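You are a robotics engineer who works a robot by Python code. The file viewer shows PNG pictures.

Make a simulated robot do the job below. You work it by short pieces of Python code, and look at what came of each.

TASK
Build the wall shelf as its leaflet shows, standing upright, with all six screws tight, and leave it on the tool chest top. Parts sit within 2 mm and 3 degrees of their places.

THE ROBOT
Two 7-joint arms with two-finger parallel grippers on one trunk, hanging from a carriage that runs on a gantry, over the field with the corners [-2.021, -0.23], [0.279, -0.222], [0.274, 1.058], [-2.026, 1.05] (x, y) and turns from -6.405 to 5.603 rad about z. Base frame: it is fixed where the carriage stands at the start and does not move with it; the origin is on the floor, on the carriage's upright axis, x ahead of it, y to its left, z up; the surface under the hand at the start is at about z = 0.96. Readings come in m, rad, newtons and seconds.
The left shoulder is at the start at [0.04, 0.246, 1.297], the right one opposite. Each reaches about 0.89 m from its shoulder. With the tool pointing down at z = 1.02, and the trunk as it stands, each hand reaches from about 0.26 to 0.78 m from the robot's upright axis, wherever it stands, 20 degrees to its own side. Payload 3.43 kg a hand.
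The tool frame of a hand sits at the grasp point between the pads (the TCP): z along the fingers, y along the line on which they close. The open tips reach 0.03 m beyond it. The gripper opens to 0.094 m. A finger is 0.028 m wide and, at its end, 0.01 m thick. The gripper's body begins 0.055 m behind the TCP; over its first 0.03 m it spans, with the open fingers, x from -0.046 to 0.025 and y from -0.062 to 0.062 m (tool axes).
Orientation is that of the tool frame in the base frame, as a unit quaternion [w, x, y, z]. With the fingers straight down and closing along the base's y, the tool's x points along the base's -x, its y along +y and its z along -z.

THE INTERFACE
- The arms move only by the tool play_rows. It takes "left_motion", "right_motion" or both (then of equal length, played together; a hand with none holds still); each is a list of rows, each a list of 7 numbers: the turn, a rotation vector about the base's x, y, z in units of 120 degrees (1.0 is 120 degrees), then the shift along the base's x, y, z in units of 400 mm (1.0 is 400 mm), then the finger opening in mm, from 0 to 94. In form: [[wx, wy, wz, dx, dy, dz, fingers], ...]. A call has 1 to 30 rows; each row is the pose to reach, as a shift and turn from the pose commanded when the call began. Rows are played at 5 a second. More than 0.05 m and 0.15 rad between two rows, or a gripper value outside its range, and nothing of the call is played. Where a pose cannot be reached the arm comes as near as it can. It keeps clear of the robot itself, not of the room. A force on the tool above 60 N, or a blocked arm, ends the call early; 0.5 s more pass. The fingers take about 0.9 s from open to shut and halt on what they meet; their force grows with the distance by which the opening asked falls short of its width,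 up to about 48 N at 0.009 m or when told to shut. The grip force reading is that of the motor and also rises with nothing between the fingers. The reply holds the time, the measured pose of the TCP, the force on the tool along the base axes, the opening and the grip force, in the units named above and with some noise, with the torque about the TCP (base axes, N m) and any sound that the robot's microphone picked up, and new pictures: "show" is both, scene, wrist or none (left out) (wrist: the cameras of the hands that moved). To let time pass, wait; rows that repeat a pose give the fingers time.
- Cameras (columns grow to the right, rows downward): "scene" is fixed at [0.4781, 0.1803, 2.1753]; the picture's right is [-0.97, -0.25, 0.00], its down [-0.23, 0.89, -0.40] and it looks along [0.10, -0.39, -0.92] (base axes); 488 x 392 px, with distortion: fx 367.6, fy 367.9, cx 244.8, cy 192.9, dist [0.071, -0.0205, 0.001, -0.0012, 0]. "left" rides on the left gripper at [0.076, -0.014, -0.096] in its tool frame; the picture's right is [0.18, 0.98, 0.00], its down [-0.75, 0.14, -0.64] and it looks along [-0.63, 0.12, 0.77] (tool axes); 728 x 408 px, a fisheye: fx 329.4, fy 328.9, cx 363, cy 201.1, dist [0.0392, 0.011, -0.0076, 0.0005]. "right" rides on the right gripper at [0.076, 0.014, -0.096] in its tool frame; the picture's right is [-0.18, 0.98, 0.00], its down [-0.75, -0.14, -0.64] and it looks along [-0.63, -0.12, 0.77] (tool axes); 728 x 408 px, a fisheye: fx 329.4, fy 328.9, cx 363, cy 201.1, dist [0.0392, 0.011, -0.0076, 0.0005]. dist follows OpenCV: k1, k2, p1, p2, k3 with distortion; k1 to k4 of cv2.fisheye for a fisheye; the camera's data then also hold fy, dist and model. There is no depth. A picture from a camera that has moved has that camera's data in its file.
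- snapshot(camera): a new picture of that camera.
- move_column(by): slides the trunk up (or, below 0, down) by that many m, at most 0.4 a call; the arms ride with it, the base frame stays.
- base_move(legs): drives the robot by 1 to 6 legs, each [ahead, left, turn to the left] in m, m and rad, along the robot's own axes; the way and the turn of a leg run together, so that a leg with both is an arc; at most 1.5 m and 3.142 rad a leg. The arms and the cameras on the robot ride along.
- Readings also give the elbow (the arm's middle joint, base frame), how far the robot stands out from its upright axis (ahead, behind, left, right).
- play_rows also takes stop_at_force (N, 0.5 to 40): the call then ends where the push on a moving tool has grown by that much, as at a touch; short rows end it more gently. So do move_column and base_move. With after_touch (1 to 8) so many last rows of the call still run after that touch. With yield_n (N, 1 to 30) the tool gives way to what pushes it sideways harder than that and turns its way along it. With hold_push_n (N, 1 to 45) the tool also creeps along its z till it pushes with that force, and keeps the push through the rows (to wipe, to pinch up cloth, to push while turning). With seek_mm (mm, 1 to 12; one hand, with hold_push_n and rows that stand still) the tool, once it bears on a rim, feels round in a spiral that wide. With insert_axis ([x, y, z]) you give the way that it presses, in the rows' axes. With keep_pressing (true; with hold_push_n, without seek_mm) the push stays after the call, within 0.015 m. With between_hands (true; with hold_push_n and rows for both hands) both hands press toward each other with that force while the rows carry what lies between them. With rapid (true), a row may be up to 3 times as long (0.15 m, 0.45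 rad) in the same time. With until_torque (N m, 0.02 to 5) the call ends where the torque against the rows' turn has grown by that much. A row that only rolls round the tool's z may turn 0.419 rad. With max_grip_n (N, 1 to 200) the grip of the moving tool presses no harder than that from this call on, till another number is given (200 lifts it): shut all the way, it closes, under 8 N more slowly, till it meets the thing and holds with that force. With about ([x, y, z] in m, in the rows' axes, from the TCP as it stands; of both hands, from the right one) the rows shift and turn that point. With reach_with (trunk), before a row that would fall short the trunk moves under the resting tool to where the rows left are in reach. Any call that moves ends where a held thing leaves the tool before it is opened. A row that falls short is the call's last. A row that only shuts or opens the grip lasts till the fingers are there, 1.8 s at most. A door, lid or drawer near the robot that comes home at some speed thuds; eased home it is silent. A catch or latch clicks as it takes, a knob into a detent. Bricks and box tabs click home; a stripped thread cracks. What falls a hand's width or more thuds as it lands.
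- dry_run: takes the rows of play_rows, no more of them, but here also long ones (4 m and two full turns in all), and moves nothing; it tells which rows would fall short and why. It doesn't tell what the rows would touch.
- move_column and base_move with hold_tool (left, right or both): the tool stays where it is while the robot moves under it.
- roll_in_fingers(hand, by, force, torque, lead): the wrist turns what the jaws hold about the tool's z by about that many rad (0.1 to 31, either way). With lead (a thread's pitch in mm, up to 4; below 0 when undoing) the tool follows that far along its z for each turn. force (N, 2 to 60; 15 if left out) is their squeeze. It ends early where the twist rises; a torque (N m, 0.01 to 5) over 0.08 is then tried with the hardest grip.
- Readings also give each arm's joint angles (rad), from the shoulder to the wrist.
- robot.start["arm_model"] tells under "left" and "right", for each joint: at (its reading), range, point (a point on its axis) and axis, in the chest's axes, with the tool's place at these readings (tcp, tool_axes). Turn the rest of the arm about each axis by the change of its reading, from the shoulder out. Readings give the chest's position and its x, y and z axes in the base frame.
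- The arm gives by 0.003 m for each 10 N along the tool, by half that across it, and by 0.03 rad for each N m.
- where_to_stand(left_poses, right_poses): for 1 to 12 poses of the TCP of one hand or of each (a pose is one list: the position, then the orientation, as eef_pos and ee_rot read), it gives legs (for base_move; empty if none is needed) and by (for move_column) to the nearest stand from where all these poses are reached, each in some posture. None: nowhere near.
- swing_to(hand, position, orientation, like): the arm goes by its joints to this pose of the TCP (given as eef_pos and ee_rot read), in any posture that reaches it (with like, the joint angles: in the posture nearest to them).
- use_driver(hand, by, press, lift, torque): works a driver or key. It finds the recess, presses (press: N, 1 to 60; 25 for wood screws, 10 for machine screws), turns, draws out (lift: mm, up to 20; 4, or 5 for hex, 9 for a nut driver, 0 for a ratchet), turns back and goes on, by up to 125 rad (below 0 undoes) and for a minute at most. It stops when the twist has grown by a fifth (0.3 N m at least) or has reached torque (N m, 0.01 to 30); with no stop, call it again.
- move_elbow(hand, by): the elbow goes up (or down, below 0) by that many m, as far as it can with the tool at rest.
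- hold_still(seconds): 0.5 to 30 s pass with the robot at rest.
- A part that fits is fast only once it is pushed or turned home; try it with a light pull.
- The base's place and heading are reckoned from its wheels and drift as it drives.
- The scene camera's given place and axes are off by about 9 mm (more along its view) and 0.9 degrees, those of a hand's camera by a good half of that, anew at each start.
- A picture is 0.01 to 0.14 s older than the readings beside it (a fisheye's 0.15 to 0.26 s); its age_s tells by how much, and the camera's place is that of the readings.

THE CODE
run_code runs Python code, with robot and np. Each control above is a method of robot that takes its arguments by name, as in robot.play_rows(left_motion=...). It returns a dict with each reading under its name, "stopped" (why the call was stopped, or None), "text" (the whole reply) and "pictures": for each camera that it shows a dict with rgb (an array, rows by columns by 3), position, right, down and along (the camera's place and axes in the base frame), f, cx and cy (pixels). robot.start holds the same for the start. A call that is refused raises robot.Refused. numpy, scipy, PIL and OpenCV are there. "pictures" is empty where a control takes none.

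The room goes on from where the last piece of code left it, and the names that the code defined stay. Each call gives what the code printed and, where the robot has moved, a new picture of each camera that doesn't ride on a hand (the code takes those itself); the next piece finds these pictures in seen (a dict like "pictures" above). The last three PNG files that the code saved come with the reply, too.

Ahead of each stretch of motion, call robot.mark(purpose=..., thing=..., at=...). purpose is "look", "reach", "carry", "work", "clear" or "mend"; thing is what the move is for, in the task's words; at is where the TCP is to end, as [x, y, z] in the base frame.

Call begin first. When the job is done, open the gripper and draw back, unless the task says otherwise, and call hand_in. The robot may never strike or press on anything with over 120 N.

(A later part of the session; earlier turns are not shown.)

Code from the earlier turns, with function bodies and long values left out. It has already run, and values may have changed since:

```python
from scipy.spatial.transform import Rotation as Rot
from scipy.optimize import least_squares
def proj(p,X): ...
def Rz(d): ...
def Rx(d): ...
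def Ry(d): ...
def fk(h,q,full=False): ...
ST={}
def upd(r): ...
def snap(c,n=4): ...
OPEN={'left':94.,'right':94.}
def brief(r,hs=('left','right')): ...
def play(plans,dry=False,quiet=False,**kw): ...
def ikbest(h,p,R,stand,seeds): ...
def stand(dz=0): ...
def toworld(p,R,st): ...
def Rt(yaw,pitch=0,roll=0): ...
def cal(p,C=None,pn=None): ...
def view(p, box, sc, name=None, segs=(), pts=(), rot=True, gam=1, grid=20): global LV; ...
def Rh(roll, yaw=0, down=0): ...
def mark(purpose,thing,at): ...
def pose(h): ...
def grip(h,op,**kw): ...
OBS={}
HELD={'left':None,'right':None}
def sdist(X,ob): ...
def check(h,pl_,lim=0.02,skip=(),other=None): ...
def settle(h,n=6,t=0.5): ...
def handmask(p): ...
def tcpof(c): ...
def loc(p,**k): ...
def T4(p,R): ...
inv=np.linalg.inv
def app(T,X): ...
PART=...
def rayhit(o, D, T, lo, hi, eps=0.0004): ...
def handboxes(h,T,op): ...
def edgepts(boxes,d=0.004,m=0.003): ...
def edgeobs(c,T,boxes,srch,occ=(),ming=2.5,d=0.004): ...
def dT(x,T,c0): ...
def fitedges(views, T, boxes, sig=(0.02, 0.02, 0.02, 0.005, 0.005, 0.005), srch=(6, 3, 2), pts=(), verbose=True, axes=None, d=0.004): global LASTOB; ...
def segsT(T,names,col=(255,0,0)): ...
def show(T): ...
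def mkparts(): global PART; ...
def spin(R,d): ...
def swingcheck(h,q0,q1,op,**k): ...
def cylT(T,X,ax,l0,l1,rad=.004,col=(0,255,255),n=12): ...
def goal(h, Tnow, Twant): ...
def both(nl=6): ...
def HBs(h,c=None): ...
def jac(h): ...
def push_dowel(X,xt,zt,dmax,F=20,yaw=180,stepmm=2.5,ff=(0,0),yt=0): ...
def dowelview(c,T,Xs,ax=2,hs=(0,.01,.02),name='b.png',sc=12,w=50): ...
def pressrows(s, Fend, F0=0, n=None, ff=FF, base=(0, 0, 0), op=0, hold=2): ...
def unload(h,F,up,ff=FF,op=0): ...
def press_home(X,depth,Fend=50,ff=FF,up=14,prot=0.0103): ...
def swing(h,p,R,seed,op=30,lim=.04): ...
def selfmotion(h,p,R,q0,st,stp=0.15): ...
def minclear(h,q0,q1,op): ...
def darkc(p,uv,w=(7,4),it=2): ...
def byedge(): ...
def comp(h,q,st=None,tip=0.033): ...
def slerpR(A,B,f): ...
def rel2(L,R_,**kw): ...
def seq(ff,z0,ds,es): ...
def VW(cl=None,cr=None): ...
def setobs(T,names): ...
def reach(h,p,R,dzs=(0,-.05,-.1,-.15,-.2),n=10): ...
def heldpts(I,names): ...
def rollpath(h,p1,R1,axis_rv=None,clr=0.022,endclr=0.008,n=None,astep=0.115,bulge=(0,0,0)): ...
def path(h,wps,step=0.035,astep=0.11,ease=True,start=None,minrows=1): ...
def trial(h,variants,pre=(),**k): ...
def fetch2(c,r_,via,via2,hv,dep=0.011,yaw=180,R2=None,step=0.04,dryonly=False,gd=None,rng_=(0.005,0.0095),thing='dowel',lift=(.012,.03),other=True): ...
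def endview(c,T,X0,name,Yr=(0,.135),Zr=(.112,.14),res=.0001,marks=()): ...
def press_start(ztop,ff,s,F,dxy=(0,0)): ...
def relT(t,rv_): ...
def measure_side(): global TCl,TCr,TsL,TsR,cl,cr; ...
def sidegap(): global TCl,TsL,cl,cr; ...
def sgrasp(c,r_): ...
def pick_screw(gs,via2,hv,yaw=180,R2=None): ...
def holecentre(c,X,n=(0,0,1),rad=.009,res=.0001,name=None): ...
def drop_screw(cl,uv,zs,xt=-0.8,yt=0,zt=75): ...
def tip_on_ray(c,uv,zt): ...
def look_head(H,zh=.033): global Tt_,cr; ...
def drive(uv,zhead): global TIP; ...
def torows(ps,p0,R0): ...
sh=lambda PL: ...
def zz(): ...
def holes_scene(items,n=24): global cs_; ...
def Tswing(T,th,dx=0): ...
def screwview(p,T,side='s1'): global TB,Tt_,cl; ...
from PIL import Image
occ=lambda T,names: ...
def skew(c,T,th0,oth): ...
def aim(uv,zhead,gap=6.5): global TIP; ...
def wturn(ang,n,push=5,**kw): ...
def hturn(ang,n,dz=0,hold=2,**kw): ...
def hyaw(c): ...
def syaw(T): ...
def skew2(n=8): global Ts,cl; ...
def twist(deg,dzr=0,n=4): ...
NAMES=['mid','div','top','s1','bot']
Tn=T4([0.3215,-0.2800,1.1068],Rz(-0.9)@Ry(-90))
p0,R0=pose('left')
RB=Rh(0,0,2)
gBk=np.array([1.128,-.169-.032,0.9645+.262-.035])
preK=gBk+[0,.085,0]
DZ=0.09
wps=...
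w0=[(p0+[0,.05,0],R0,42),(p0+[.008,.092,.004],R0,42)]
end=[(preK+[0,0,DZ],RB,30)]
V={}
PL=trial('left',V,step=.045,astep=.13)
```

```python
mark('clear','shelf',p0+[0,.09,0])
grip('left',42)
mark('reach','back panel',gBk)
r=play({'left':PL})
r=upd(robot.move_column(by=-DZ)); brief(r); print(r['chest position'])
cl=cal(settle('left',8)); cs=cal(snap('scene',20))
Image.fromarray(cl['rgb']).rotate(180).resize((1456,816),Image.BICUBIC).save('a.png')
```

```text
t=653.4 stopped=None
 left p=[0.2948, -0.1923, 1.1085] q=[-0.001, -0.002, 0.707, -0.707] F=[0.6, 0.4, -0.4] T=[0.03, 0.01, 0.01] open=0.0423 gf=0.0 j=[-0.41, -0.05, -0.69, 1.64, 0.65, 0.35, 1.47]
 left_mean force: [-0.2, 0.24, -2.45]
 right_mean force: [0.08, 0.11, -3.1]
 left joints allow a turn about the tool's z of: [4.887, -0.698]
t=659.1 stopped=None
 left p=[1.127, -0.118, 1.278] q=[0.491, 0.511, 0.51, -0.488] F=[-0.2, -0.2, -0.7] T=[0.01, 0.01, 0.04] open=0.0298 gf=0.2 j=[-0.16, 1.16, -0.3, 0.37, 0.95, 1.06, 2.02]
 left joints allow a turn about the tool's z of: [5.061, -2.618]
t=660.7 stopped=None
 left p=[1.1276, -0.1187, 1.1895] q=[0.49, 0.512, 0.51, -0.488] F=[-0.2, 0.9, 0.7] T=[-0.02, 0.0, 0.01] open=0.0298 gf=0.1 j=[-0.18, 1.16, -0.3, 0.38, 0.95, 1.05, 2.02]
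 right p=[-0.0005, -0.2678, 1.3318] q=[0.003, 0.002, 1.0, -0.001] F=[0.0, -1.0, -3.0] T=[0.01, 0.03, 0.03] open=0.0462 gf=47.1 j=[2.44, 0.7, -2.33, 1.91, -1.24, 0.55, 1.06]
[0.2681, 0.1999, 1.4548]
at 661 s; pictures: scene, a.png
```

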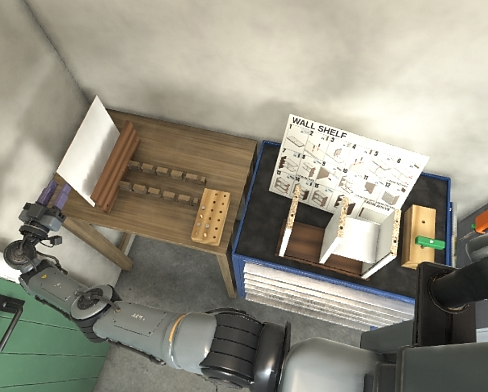

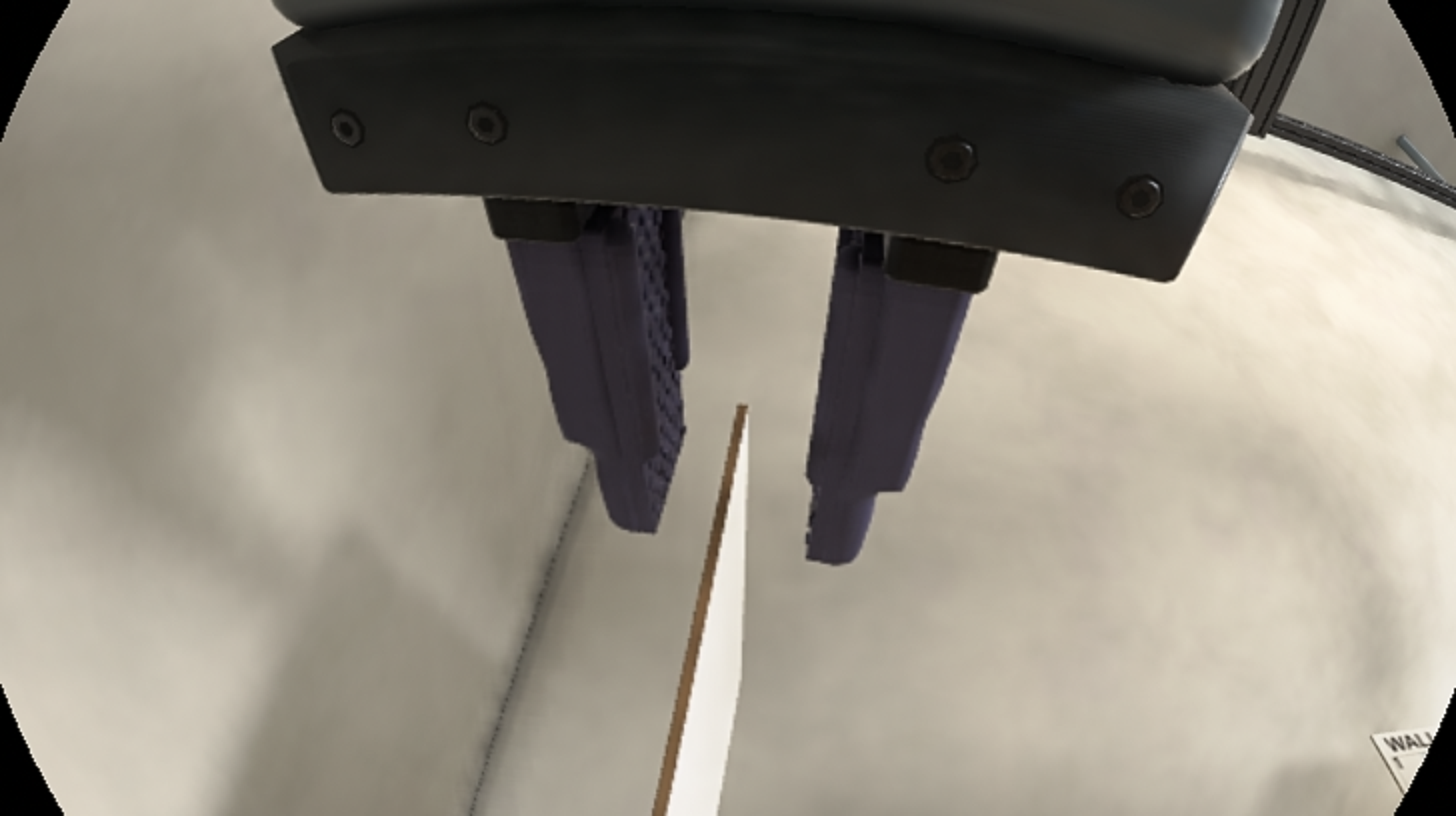

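```python
Tk=T4([1.128,-.306,.9645],np.eye(3)); BK=((-.0015,-.1375,0),(.0015,.1375,.262))
oc=[(T4(OBS['s2'][0],OBS['s2'][1]),OBS['s2'][2],OBS['s2'][3])]
Tk1=fitedges([(cl,[]),(cs,HBs('left')+oc)],Tk,[BK],sig=(.003,.03,.02,.004,.004,.002),srch=(6,3,2)); byedge(); show(Tk1)
view(cl,(320,0,420,230),5,'a.png',gam=.9,segs=segsT(Tk1,[BK]),grid=10)
view(cs,(40,85,150,225),8,'b.png',gam=.9,rot=False,segs=segsT(Tk1,[BK]))
print(app(Tk1,[0,.1375,.262]), tcpof(cl)[0], pose('left')[0])
```

```text
delta (mrad,mm) [ -2.   12.  -10.7  -2.7   2.2   3.2] sd [2.31 3.64 1.29 0.34 0.25 0.51] [(8, 1.07), (372, 0.31)]
   left {9: (4, -0.43), 11: (4, 0.38)}
   scene {4: (3, -0.32), 5: (3, 0.52), 6: (68, -0.51), 7: (68, 0.42), 8: (51, 0.22), 9: (65, 0.3), 10: (53, -0.4), 11: (61, -0.14)}
[ 1.1237 -0.304   0.9677] rotvec deg [-0.11  0.69 -0.61]
[[ 1.1284 -0.166   1.2294]] [ 1.1294 -0.1178  1.1865] [ 1.1294 -0.1178  1.1865]
at 661 s; pictures: a.png, b.png
```

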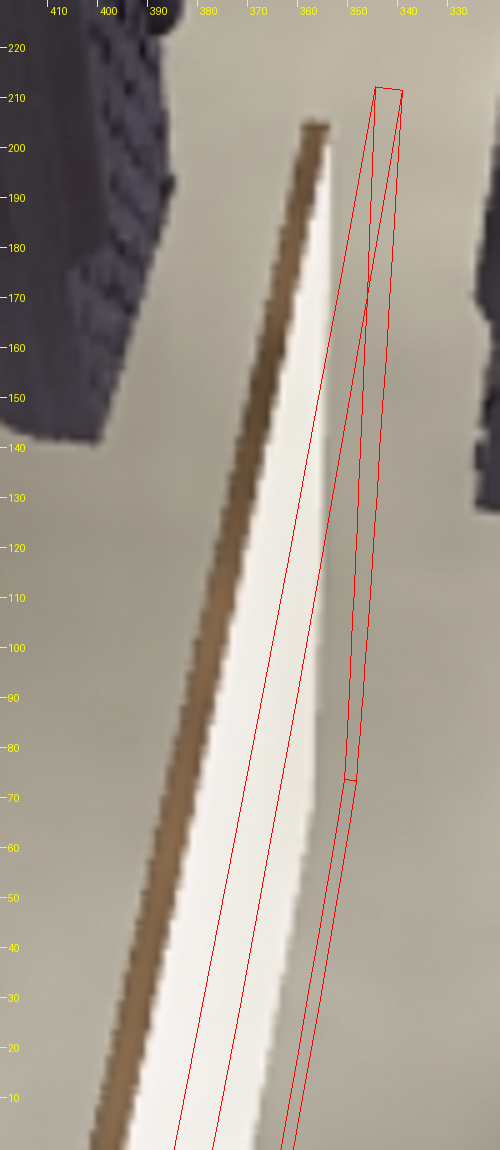

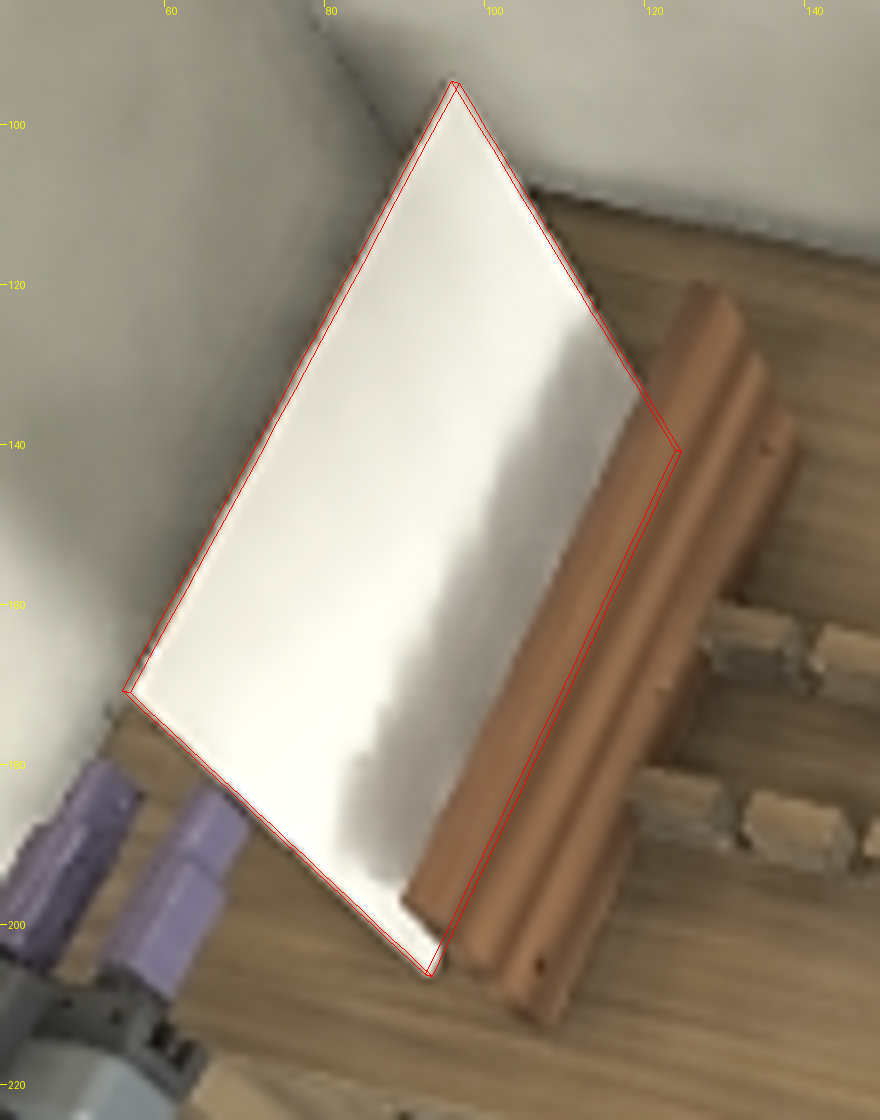

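```python
pts=[(cl,[0,.1375,.262],np.array([356.4,205.])),(cl,[-.0015,-.1375,.262],np.array([356.6,70.]))]
def ff(x):
    T=dT(x,Tk,Tk[:3,3]); return np.concatenate([(proj(cl,app(T,X))[0]-uv) for c,X,uv in pts]+[x/np.array([.002,.02,.01,.004,.004,.002])])
x=least_squares(ff,np.zeros(6),x_scale=.001).x; Tk2=dT(x,Tk,Tk[:3,3]); show(Tk2)
Tk2=fitedges([(cl,[])],Tk2,[BK],sig=(.002,.02,.02,.004,.003,.002),srch=(4,2,2),pts=pts[:1]); byedge(); show(Tk2)
view(cl,(320,0,420,230),5,'a.png',gam=.9,segs=segsT(Tk2,[BK]),grid=10)
print(app(Tk2,[[0,.1375,.262],[0,.1375-.032,.262-.035],[0,-.1375,.262],[0,.1375,0]]))
print(Rot.from_matrix(pose('left')[1]@RB.T).as_rotvec(degrees=True))
```

```text
[ 1.1307 -0.3061  0.9633] rotvec deg [ 0.02  1.04 -0.11]
delta (mrad,mm) [ 0.9 -2.8  1.3  0.6 -1.2  1. ] sd [2.16 0.97 0.57 0.19 1.62 1.25] [(142, 0.19)]
pts [[-0.3, -0.0]]
   left {6: (68, 0.0), 7: (1, 0.61), 8: (21, -0.05), 9: (26, 0.2), 11: (26, -0.19)}
[ 1.1317 -0.3072  0.9643] rotvec deg [ 0.06  0.88 -0.04]
[[ 1.1358 -0.17    1.2264]
 [ 1.1352 -0.2019  1.1914]
 [ 1.1356 -0.445   1.2261]
 [ 1.1318 -0.1697  0.9645]]
[ 0.385  -0.1945  0.0782]
at 661 s; pictures: a.png
```

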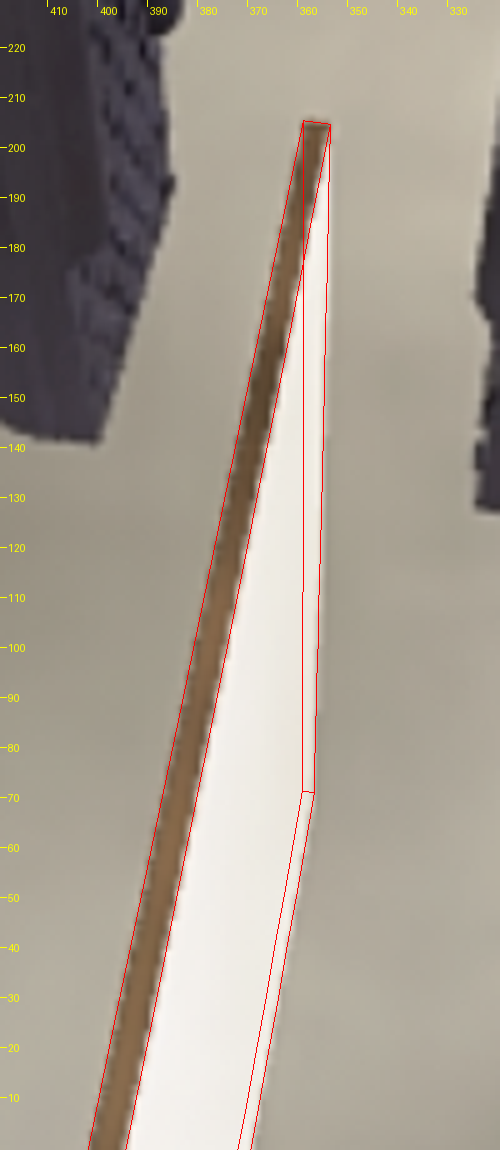

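```python
gBk=np.array([1.1335,-.202,1.191]); RB2=Ry(.5)@RB
PL=path('left',[(np.array([1.1335,-.145,1.189]),RB2,26),(gBk,RB2,18)],step=.025)
d=play({'left':PL},dry=True)
if 'short' not in d['text']:
    r=play({'left':PL+[PL[-1],(gBk,RB2,0)]})
    cl=cal(settle('left',8))
    view(cl,(280,0,460,300),4,'a.png',gam=.9,segs=segsT(Tk2,[BK]),grid=20)
```

```text
dry(5 rows): every row is in reach
t=663.4 stopped=None
 left p=[1.1314, -0.2027, 1.1926] q=[0.488, 0.506, 0.511, -0.494] F=[0.4, -0.1, 0.6] T=[-0.06, -0.13, 0.06] open=0.007 gf=47.7 j=[0.15, 1.18, -0.42, 0.39, 0.53, 1.06, 1.68]
 left_mean force: [-0.14, 0.02, 0.03]
 right_mean force: [-0.13, 0.03, -3.17]
 left joints allow a turn about the tool's z of: [4.712, -2.269]
at 664 s; pictures: scene, a.png
```

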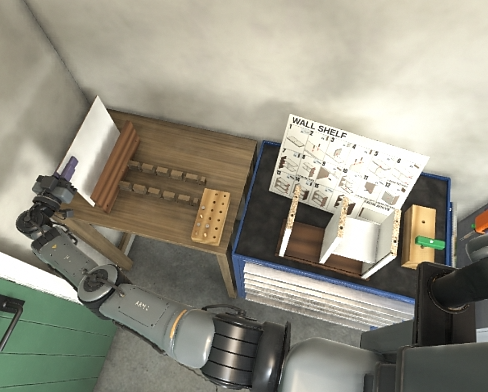

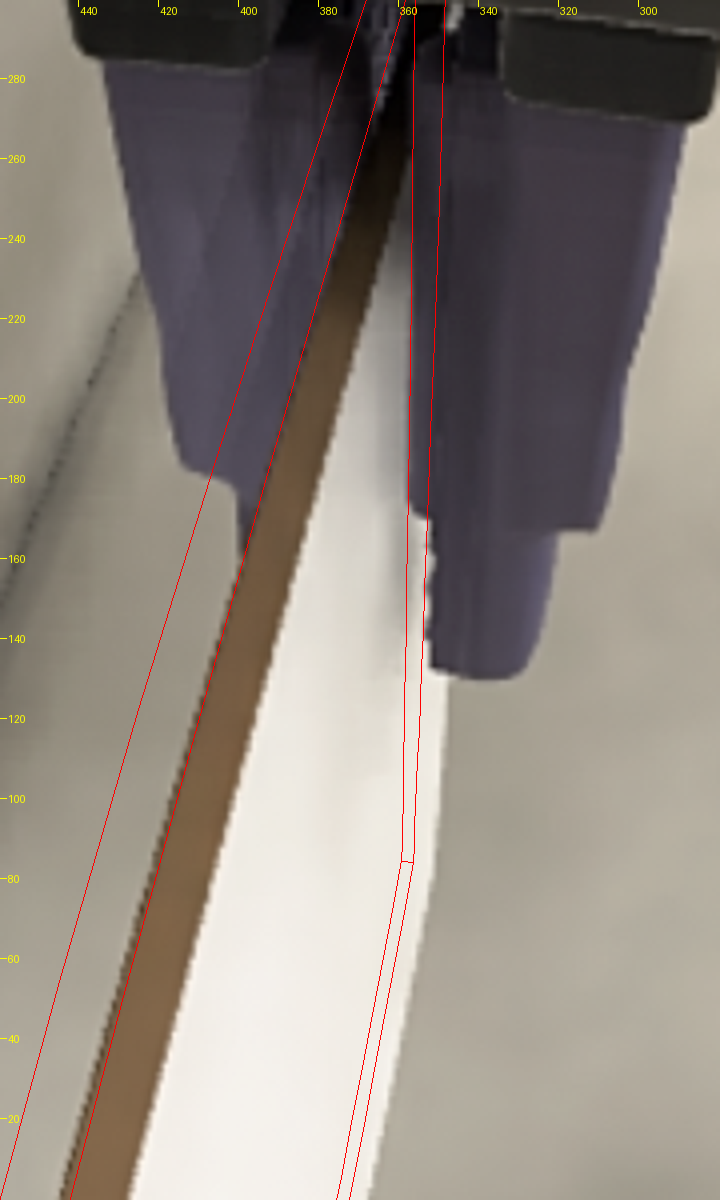

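```python
Hgrip=T4(*tcpof(cl))
mark('carry','back panel',[0.235,-0.157,1.505])
r=upd(robot.move_column(by=0.14)); brief(r); print(r['chest position'])
cl=cal(settle('left',8)); cs=cal(snap('scene',20))
Hn=T4(*tcpof(cl))
# in-hand prior: panel in the pads' mid plane
Ik=inv(Hgrip)@Tk2; 
Rk=Ik[:3,:3]; nrm=Rk[:,0]; tgt=np.array([0,np.sign(nrm[1]),0]); dR=Rot.align_vectors([tgt],[nrm])[0].as_matrix()
c_=app(inv(Ik),[0,0,0])[0]; c_[0]=0; Ik=T4(-dR@Rk@c_,dR@Rk); print(c_)
Tk3=fitedges([(cl,[])],Hn@Ik,[BK],sig=(.003,.02,.02,.002,.002,.002),srch=(5,2,2)); byedge(); Ik1=inv(Hn)@Tk3
cornersK=np.array([[0,.1375,.262],[0,-.1375,.262],[0,-.1375,0],[0,.1375,0]]); print(np.round(app(Ik,cornersK)*1000,1)); print(np.round(app(Ik1,cornersK)*1000,1))
view(cl,(280,0,460,300),4,'a.png',gam=.9,segs=segsT(Tk3,[BK]),grid=20)
view(cs,(10,70,150,225),6,'b.png',gam=.9,rot=False,segs=segsT(Tk3,[BK]))
```

```text
t=666.2 stopped=None
 left p=[1.1301, -0.2024, 1.3323] q=[0.488, 0.505, 0.511, -0.496] F=[-0.9, 0.3, -1.5] T=[0.17, -0.01, -0.01] open=0.007 gf=48.6 j=[0.13, 1.18, -0.41, 0.4, 0.53, 1.05, 1.68]
 right p=[-0.0017, -0.2687, 1.4696] q=[0.003, 0.002, 1.0, -0.001] F=[0.2, 0.4, -3.1] T=[0.01, 0.02, -0.01] open=0.0462 gf=46.2 j=[2.44, 0.71, -2.33, 1.91, -1.24, 0.55, 1.06]
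[0.268, 0.2007, 1.5933]
[0.     0.1056 0.2281]
delta (mrad,mm) [ 0.  -3.5 -5.6  0.3 -0.6  0.7] sd [2.93 2.49 0.89 0.2  0.92 1.52] [(58, 0.14)]
   left {6: (24, 0.1), 8: (21, -0.02), 9: (6, 0.1), 11: (7, -0.06)}
[[-32.9  -0.  -32.9]
 [-41.3  -0.  241.9]
 [220.6   0.  249.9]
 [229.    0.  -25. ]]
[[-33.7   0.6 -32.4]
 [-42.   -0.9 242.5]
 [219.9  -0.  250.5]
 [228.2   1.5 -24.4]]
at 667 s; pictures: scene, a.png, b.png
```

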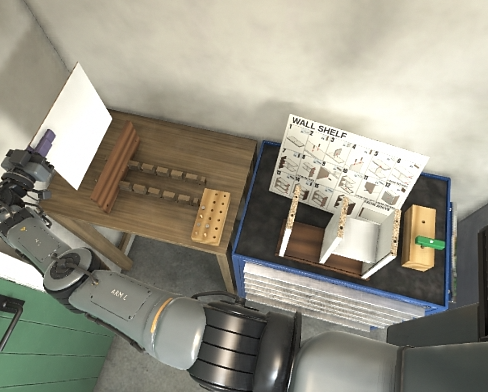

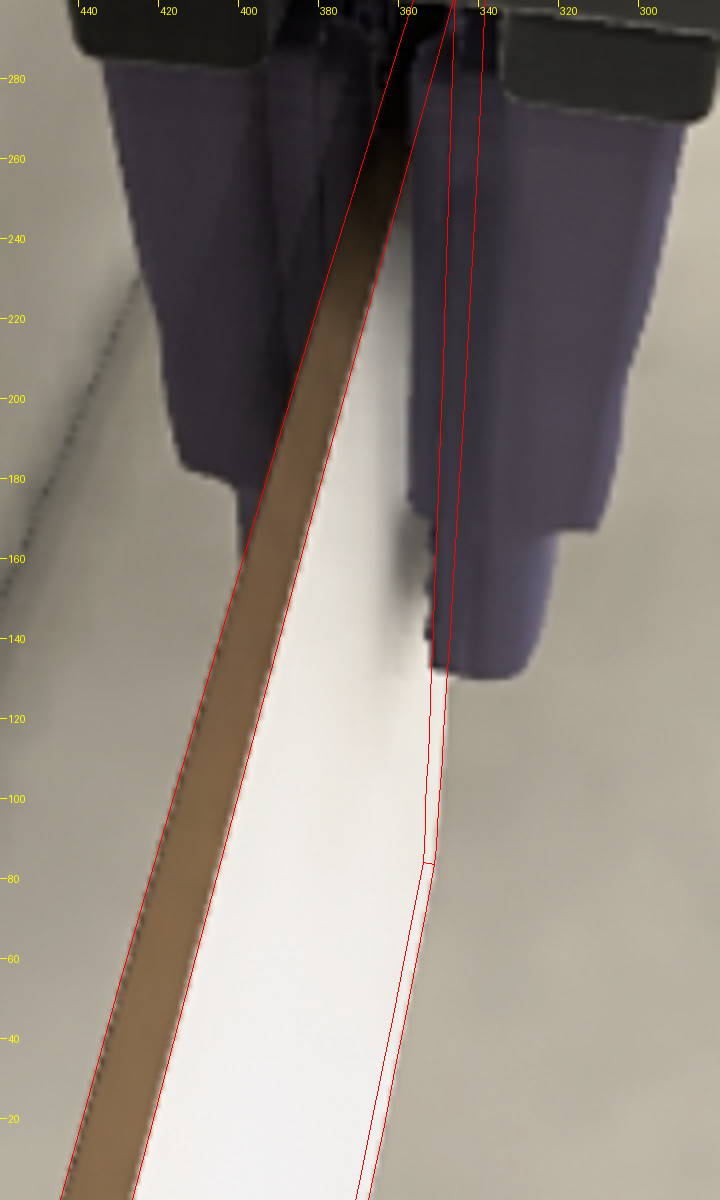

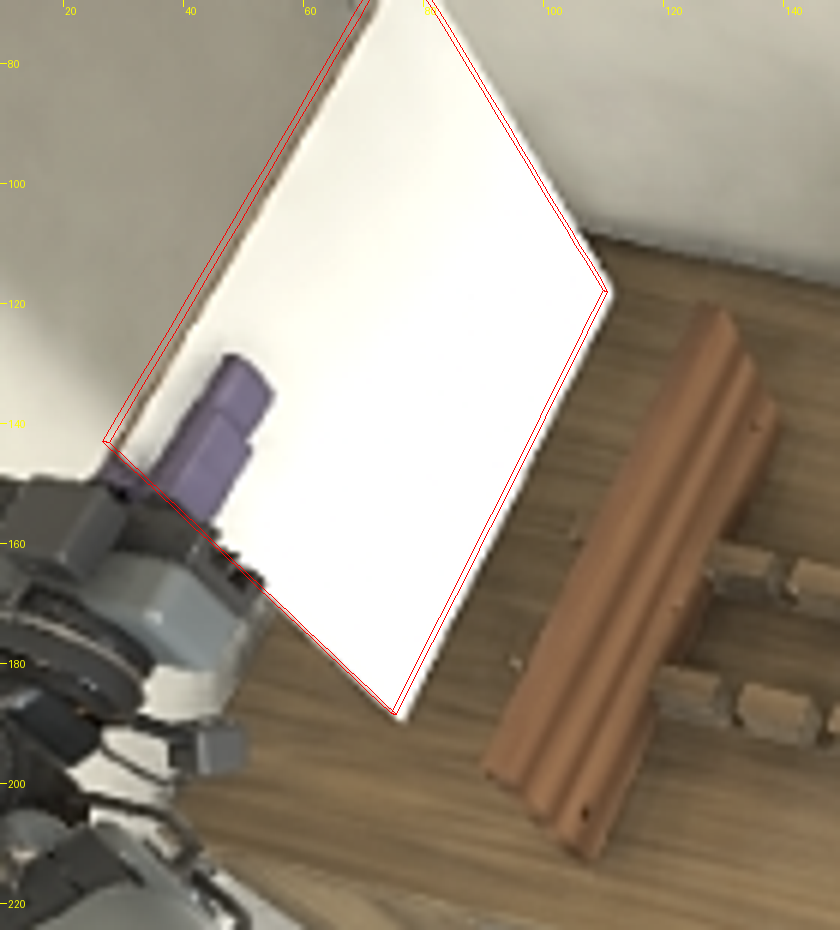

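```python
# panel frame in shelf axes: X up (0.275), Y to the white side, Z along 0.262; origin at the middle of the leading edge
A_=T4([0,-.1375,.131],np.array([[0,-1,0],[1,0,0],[0,0,1.]]))   # columns: X=+y, Y=-x, Z=+z
IK_=Ik1@A_; PART['bk']=((0,-.0015,-.131),(.275,.0015,.131))
HELD['left']=heldpts(IK_,['bk']); OBS.pop('back',None)
cs=cal(snap('scene',24))
Tn=fitedges([(cs,[])],Tn,[PART[n] for n in NAMES],sig=(.002,.002,.02,.004,.004,.001),srch=(3,2,2)); show(Tn); setobs(Tn,NAMES)
def bkgoal(T,h,tilt=0,dy=0,dz=0,yaw=0):
    # h: height of the top-panel-side corner over the shelf ends; tilt raises the other corner
    c=np.array([0,0,.131]); R=Rx(yaw)@Ry(-tilt)
    return T@T4(np.array([.134+h,.123+dy,-.006+.131+dz])-R@c,R)
G=bkgoal(Tn,.016,1.8); print(np.round(app(G,[[0,0,.131],[0,0,-.131]]),4)); Hg=G@inv(IK_); print(Hg[:3,3],np.round(Hg[:3,:3],3))
hv=Hg[:3,3]+np.array([0,0,.001]); Rv=Hg[:3,:3]
V={'a':[(np.array([1.10,-.21,1.385]),Rh(0,-3,6),0),(np.array([.92,-.24,1.47]),Rh(0,-35,35),0),(np.array([.68,-.23,1.53]),Rt(200,28),0),(np.array([.45,-.18,1.535]),Rt(182,4),0),(hv+[.04,-.003,.012],Rv,0),(hv,Rv,0)]}
PL=trial('left',V,step=.04,astep=.11)
if PL: check('left',PL,lim=.03,other=('right',pose('right'),46))
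```

```text
delta (mrad,mm) [ 0.   2.6 -4.7 -1.7  0.2  2.3] sd [1.3  0.83 1.5  0.14 0.29 0.78] [(703, 0.33)]
[ 0.3195 -0.2798  1.1091] rotvec deg [ -0.92 -89.85  -0.92]
[[ 0.1974 -0.1542  1.2595]
 [ 0.4592 -0.1596  1.267 ]]
[ 0.225  -0.1543  1.504 ] [[ 0.998 -0.017  0.059]
 [-0.017 -1.    -0.007]
 [ 0.059  0.006 -0.998]]
a dry(28 rows): left hand would fall short: row 24, 25, 26, 27, 28 (row 24: joint 2, 5 at its end (1 is at the shoulder); short by 0.032 m and 0.035 rad; another posture of the arm reaches the last pose; with reach_with the robot looks for a place from which the rows are in reach)
at 667 s; pictures: scene
```

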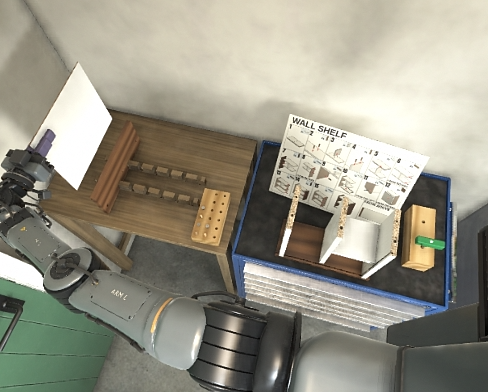

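```python
def W(l): return [(np.array(p,float),R,0) for p,R in l]+[(hv+[.04,-.012,.012],Rv,0),(hv,Rv,0)]
V={'a':W([([1.08,-.21,1.39],Rh(0,-3,8)),([.92,-.27,1.46],Rh(0,-25,45)),([.72,-.32,1.49],Rt(215,5)),([.45,-.27,1.53],Rt(185,0))]),
   'b':W([([1.08,-.21,1.39],Rh(0,-3,8)),([.93,-.25,1.45],Rh(0,-10,55)),([.78,-.28,1.42],Rt(230,0)),([.55,-.28,1.50],Rt(190,0)),([.40,-.24,1.53],Rt(183,0))]),
   'c':W([([1.08,-.21,1.39],Rh(0,-3,8)),([.92,-.27,1.46],Rh(0,-40,30)),([.70,-.33,1.50],Rt(195,25)),([.50,-.30,1.53],Rt(182,3))]),
   'd':W([([1.08,-.21,1.39],Rh(0,-3,8)),([.90,-.25,1.45],Rh(0,-50,30)),([.75,-.26,1.40],Rt(185,15)),([.62,-.26,1.42],Rt(180,0)),([.52,-.25,1.51],Rt(180,0))]),
}
for k,w in V.items():
    PL=trial('left',{k:w},step=.04,astep=.11)
    if PL: check('left',PL,lim=.04,other=('right',pose('right'),46))
```

```text
a dry(31 rows): left hand would fall short: row 23, 24, 25, 26, 27, 28, 29, 30 (row 23: joint 2, 5 at its end (1 is at the shoulder); short by 0.017 m and 0.035 rad; another posture of the arm reaches the last pose; with reach_with the robot looks for a place from which the rows are in reach)
b dry(34 rows): left hand would fall short: row 25, 26, 27, 28, 29, 30 (row 25: joint 2, 5 at its end (1 is at the shoulder); short by 0.037 m and 0.035 rad; another posture of the arm reaches the last pose; with reach_with the robot looks for a place from which the rows are in reach)
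c dry(31 rows): left hand would fall short: row 23, 24, 25, 26, 27, 28, 29, 30 (row 23: joint 2, 5 at its end (1 is at the shoulder); short by 0.011 m and 0.017 rad; another posture of the arm reaches the last pose; with reach_with the robot looks for a place from which the rows are in reach)
d dry(35 rows): left hand would fall short: row 26, 27, 28, 29, 30 (row 26: joint 2, 5 at its end (1 is at the shoulder); short by 0.04 m and 0.017 rad; another posture of the arm reaches the last pose; with reach_with the robot looks for a place from which the rows are in reach)
at 667 s; pictures: scene
```

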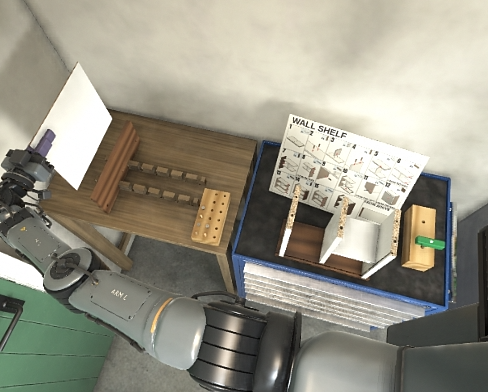

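```python
import time
rs=np.random.default_rng(1); good=[]; t0=time.time()
def clear(PL,h='left'):
    m=9
    for p,R,op in PL:
        X=HELD[h]@R.T+p
        for n,ob in OBS.items():
            if n in('mid','div','top','A_s1','A_bot') and np.linalg.norm(p-hv)<.06: continue
            m=min(m,sdist(X,ob))
    return m
for it in range(400):
    if time.time()-t0>50: break
    v2=([rs.uniform(.72,.95),rs.uniform(-.40,-.2),rs.uniform(1.36,1.5)],(0,rs.uniform(-70,10),rs.uniform(0,60)))
    v3=([rs.uniform(.48,.68),rs.uniform(-.42,-.22),rs.uniform(1.38,1.55)],(rs.uniform(180,250),rs.uniform(-10,50)))
    w=W([([1.08,-.21,1.385],Rh(0,-2,5)),(v2[0],Rh(*v2[1])),(v3[0],Rt(*v3[1]))])
    PL=path('left',w,step=.04,astep=.11); m=clear(PL[3:])
    if m<.025: continue
    idx=np.unique(np.round(np.linspace(0,len(PL)-1,min(len(PL),30))).astype(int))
    d=robot.dry_run(left_motion=torows([PL[i] for i in idx],*pose('left')))
    if 'short' not in d['text']: good.append((len(PL),m,v2,v3,w)); print(len(PL),round(m,3),np.round(v2[0],2),np.round(v2[1]),np.round(v3[0],2),np.round(v3[1]))
print(it,len(good))
```

```text
35 0.027 [ 0.74 -0.3   1.39] [  0. -59.  30.] [ 0.64 -0.36  1.51] [217.  -1.]
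34 1
at 667 s; pictures: scene
```

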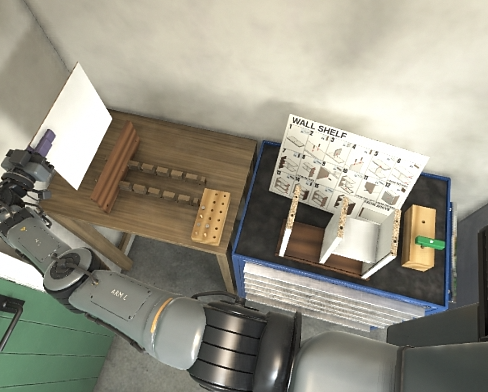

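```python
st=stand(); hv2=hv+[.06,-.01,.03]
b=ikbest('left',hv2,Rv,st,[np.array([2.5,0.1,-1.9,1.85,-1.05,.8,1.8])]); print(b)
q0=np.array(ST['left_joint angles'])
PLs=[(*toworld(*fk('left',q0+f*(b[1]-q0)),st),0) for f in np.linspace(0,1,21)]
for p,R,_ in PLs[::2]:
    X=HELD['left']@R.T+p; print(np.round(p,2),'tool z',np.round(R[:,2],2),'cam',np.round(R[:,0],2),'held',np.round(X.min(0),2),np.round(X.max(0),2))
check('left',PLs,lim=.05)
```

```text
(np.float64(0.38126100961513765), array([ 2.5272,  0.1722, -1.9471,  1.955 , -1.0848,  0.8047,  1.7522]))
[ 1.13 -0.2   1.33] tool z [ 0.   -1.   -0.03] cam [-0.01  0.03 -1.  ] held [ 1.13 -0.45  1.1 ] [ 1.13 -0.17  1.37]
[ 1.02 -0.32  1.31] tool z [-0.2  -0.98  0.05] cam [-0.27  0.   -0.96] held [ 0.91 -0.57  1.09] [ 1.04 -0.29  1.37]
[ 0.88 -0.43  1.34] tool z [-0.43 -0.89  0.15] cam [-0.44  0.06 -0.9 ] held [ 0.67 -0.65  1.13] [ 0.91 -0.4   1.42]
[ 0.71 -0.51  1.42] tool z [-0.66 -0.71  0.23] cam [-0.49  0.18 -0.86] held [ 0.44 -0.69  1.21] [ 0.75 -0.45  1.51]
[ 0.54 -0.52  1.51] tool z [-0.86 -0.46  0.24] cam [-0.4   0.3  -0.86] held [ 0.24 -0.65  1.3 ] [ 0.58 -0.44  1.6 ]
[ 0.39 -0.48  1.59] tool z [-0.98 -0.16  0.14] cam [-0.19  0.37 -0.91] held [ 0.1  -0.53  1.37] [ 0.43 -0.39  1.66]
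[ 0.27 -0.4   1.63] tool z [-0.99  0.1  -0.08] cam [ 0.11  0.34 -0.94] held [ 0.02 -0.41  1.4 ] [ 0.32 -0.3   1.67]
[ 0.2  -0.3   1.63] tool z [-0.88  0.27 -0.39] cam [ 0.45  0.21 -0.87] held [-0.04 -0.32  1.34] [ 0.32 -0.19  1.67]
[ 0.18 -0.22  1.6 ] tool z [-0.65  0.3  -0.7 ] cam [ 0.74  0.05 -0.67] held [-0.01 -0.24  1.28] [ 0.36 -0.14  1.64]
[ 0.21 -0.18  1.56] tool z [-0.32  0.19 -0.93] cam [ 0.94 -0.05 -0.33] held [ 0.09 -0.2   1.25] [ 0.43 -0.13  1.6 ]
[ 0.29 -0.16  1.54] tool z [ 0.06 -0.01 -1.  ] cam [ 1.   -0.02  0.06] held [ 0.25 -0.17  1.29] [ 0.52 -0.16  1.57]
rows 21 close: {('held', 's2'): (0.0155, 1), ('held', 'wall'): (-0.0967, 6), ('tip', 'wall'): (0.0342, 7), ('held', 'leaflet'): (0.0267, 6), ('fing', 'wall'): (0.0448, 8), ('body', 'wall'): (0.0281, 8), ('held', 'top'): (0.0357, 16), ('held', 'mid'): (0.0201, 18), ('held', 'A_bot'): (0.033, 19)}
at 667 s; pictures: none, as the robot has not moved
```

```python
def okp(w,**k):
    PL=path('left',w,step=.04,astep=.11); idx=np.unique(np.round(np.linspace(0,len(PL)-1,min(len(PL),30))).astype(int))
    d=robot.dry_run(left_motion=torows([PL[i] for i in idx],*pose('left'))); return 'short' not in d['text'],PL
C={'a':[([1.08,-.215,1.375],Rh(0,-3,4)),([.90,-.27,1.39],Rh(0,-30,15)),([.70,-.33,1.41],Rh(0,-62,35)),([.55,-.35,1.50],Rt(200,15)),([.42,-.28,1.535],Rt(186,0))],
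   'b':[([1.08,-.215,1.375],Rh(0,-3,4)),([.88,-.28,1.385],Rh(0,-35,15)),([.66,-.35,1.42],Rh(0,-65,35)),([.52,-.36,1.52],Rt(195,15)),([.40,-.28,1.535],Rt(184,0))],
   'c':[([1.08,-.215,1.375],Rh(0,-3,4)),([.90,-.26,1.38],Rh(0,-35,15)),([.72,-.32,1.38],Rh(0,-60,40)),([.60,-.36,1.46],Rt(205,10)),([.45,-.31,1.53],Rt(188,0))],
   'd':[([1.08,-.215,1.375],Rh(0,-3,4)),([.90,-.26,1.37],Rh(0,-40,20)),([.72,-.32,1.35],Rh(0,-70,50)),([.61,-.35,1.42],Rt(195,5)),([.48,-.31,1.52],Rt(184,0))]}
for k,l in C.items():
    res=[okp(W([(np.array(p)+(rs.normal(0,.012,3) if j and i else 0),R) for i,(p,R) in enumerate(l)]))[0] for j in range(4)]
    PL=okp(W(l))[1]; print(k,res,end=' '); check('left',PL,lim=.04)
```

```text
a [True, True, True, True] rows 30 close: {('held', 's2'): (0.0335, 0), ('held', 'mid'): (0.0214, 29), ('held', 'A_bot'): (0.0252, 29), ('held', 'top'): (0.017, 29)}
b [True, True, True, True] rows 30 close: {('held', 's2'): (0.0335, 0), ('held', 'mid'): (0.0214, 29), ('held', 'A_bot'): (0.0252, 29), ('held', 'top'): (0.017, 29)}
c [True, True, True, True] rows 32 close: {('held', 's2'): (0.0336, 0), ('held', 'A_bot'): (0.0252, 31), ('held', 'mid'): (0.0214, 31), ('held', 'top'): (0.017, 31)}
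d [True, True, True, True] rows 34 close: {('held', 's2'): (0.0336, 0), ('held', 'block'): (0.003, 15), ('held', 'A_bot'): (0.0252, 33), ('held', 'mid'): (0.0214, 33), ('held', 'top'): (0.017, 33)}
at 667 s; pictures: scene
```

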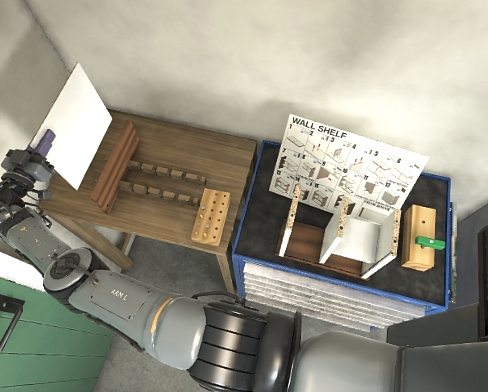

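```python
PL=okp(W(C['a']))[1]
mark('carry','back panel',hv)
r=play({'left':PL})
cl,cr=both(12); cs=cal(snap('scene',24))
Tp=T4(*tcpof(cl))@IK_; print(np.round(app(Tp,[[0,0,.131],[0,0,-.131]]),4))
view(cl,(250,0,480,160),6,'a.png',gam=.9,segs=segsT(Tn,NAMES)+segsT(Tp,['bk'],(0,255,0)),grid=10)
view(cs,(270,150,420,290),7,'b.png',gam=.9,rot=False,segs=segsT(Tn,NAMES)+segsT(Tp,['bk'],(0,255,0)))
view(cr,(380,60,620,300),4,'c.png',gam=.9,segs=segsT(Tn,NAMES)+segsT(Tp,['bk'],(0,255,0)))
```

```text
t=675.4 stopped=None
 left p=[0.2251, -0.1567, 1.5062] q=[0.002, 1.0, -0.01, 0.028] F=[-0.2, 0.4, -2.1] T=[-0.02, 0.19, 0.01] open=0.007 gf=48.3 j=[2.35, 0.04, -1.8, 1.85, -1.21, 0.7, 1.8]
 left joints allow a turn about the tool's z of: [4.712, -1.222]
located left 150 0.04 [-3.4 -2.2  3.2 -0.8 -1.6 -2.2]
no leaflet 0
[[ 0.1968 -0.1576  1.2603]
 [ 0.4587 -0.163   1.2671]]
at 676 s; pictures: scene, a.png, b.png, c.png
```

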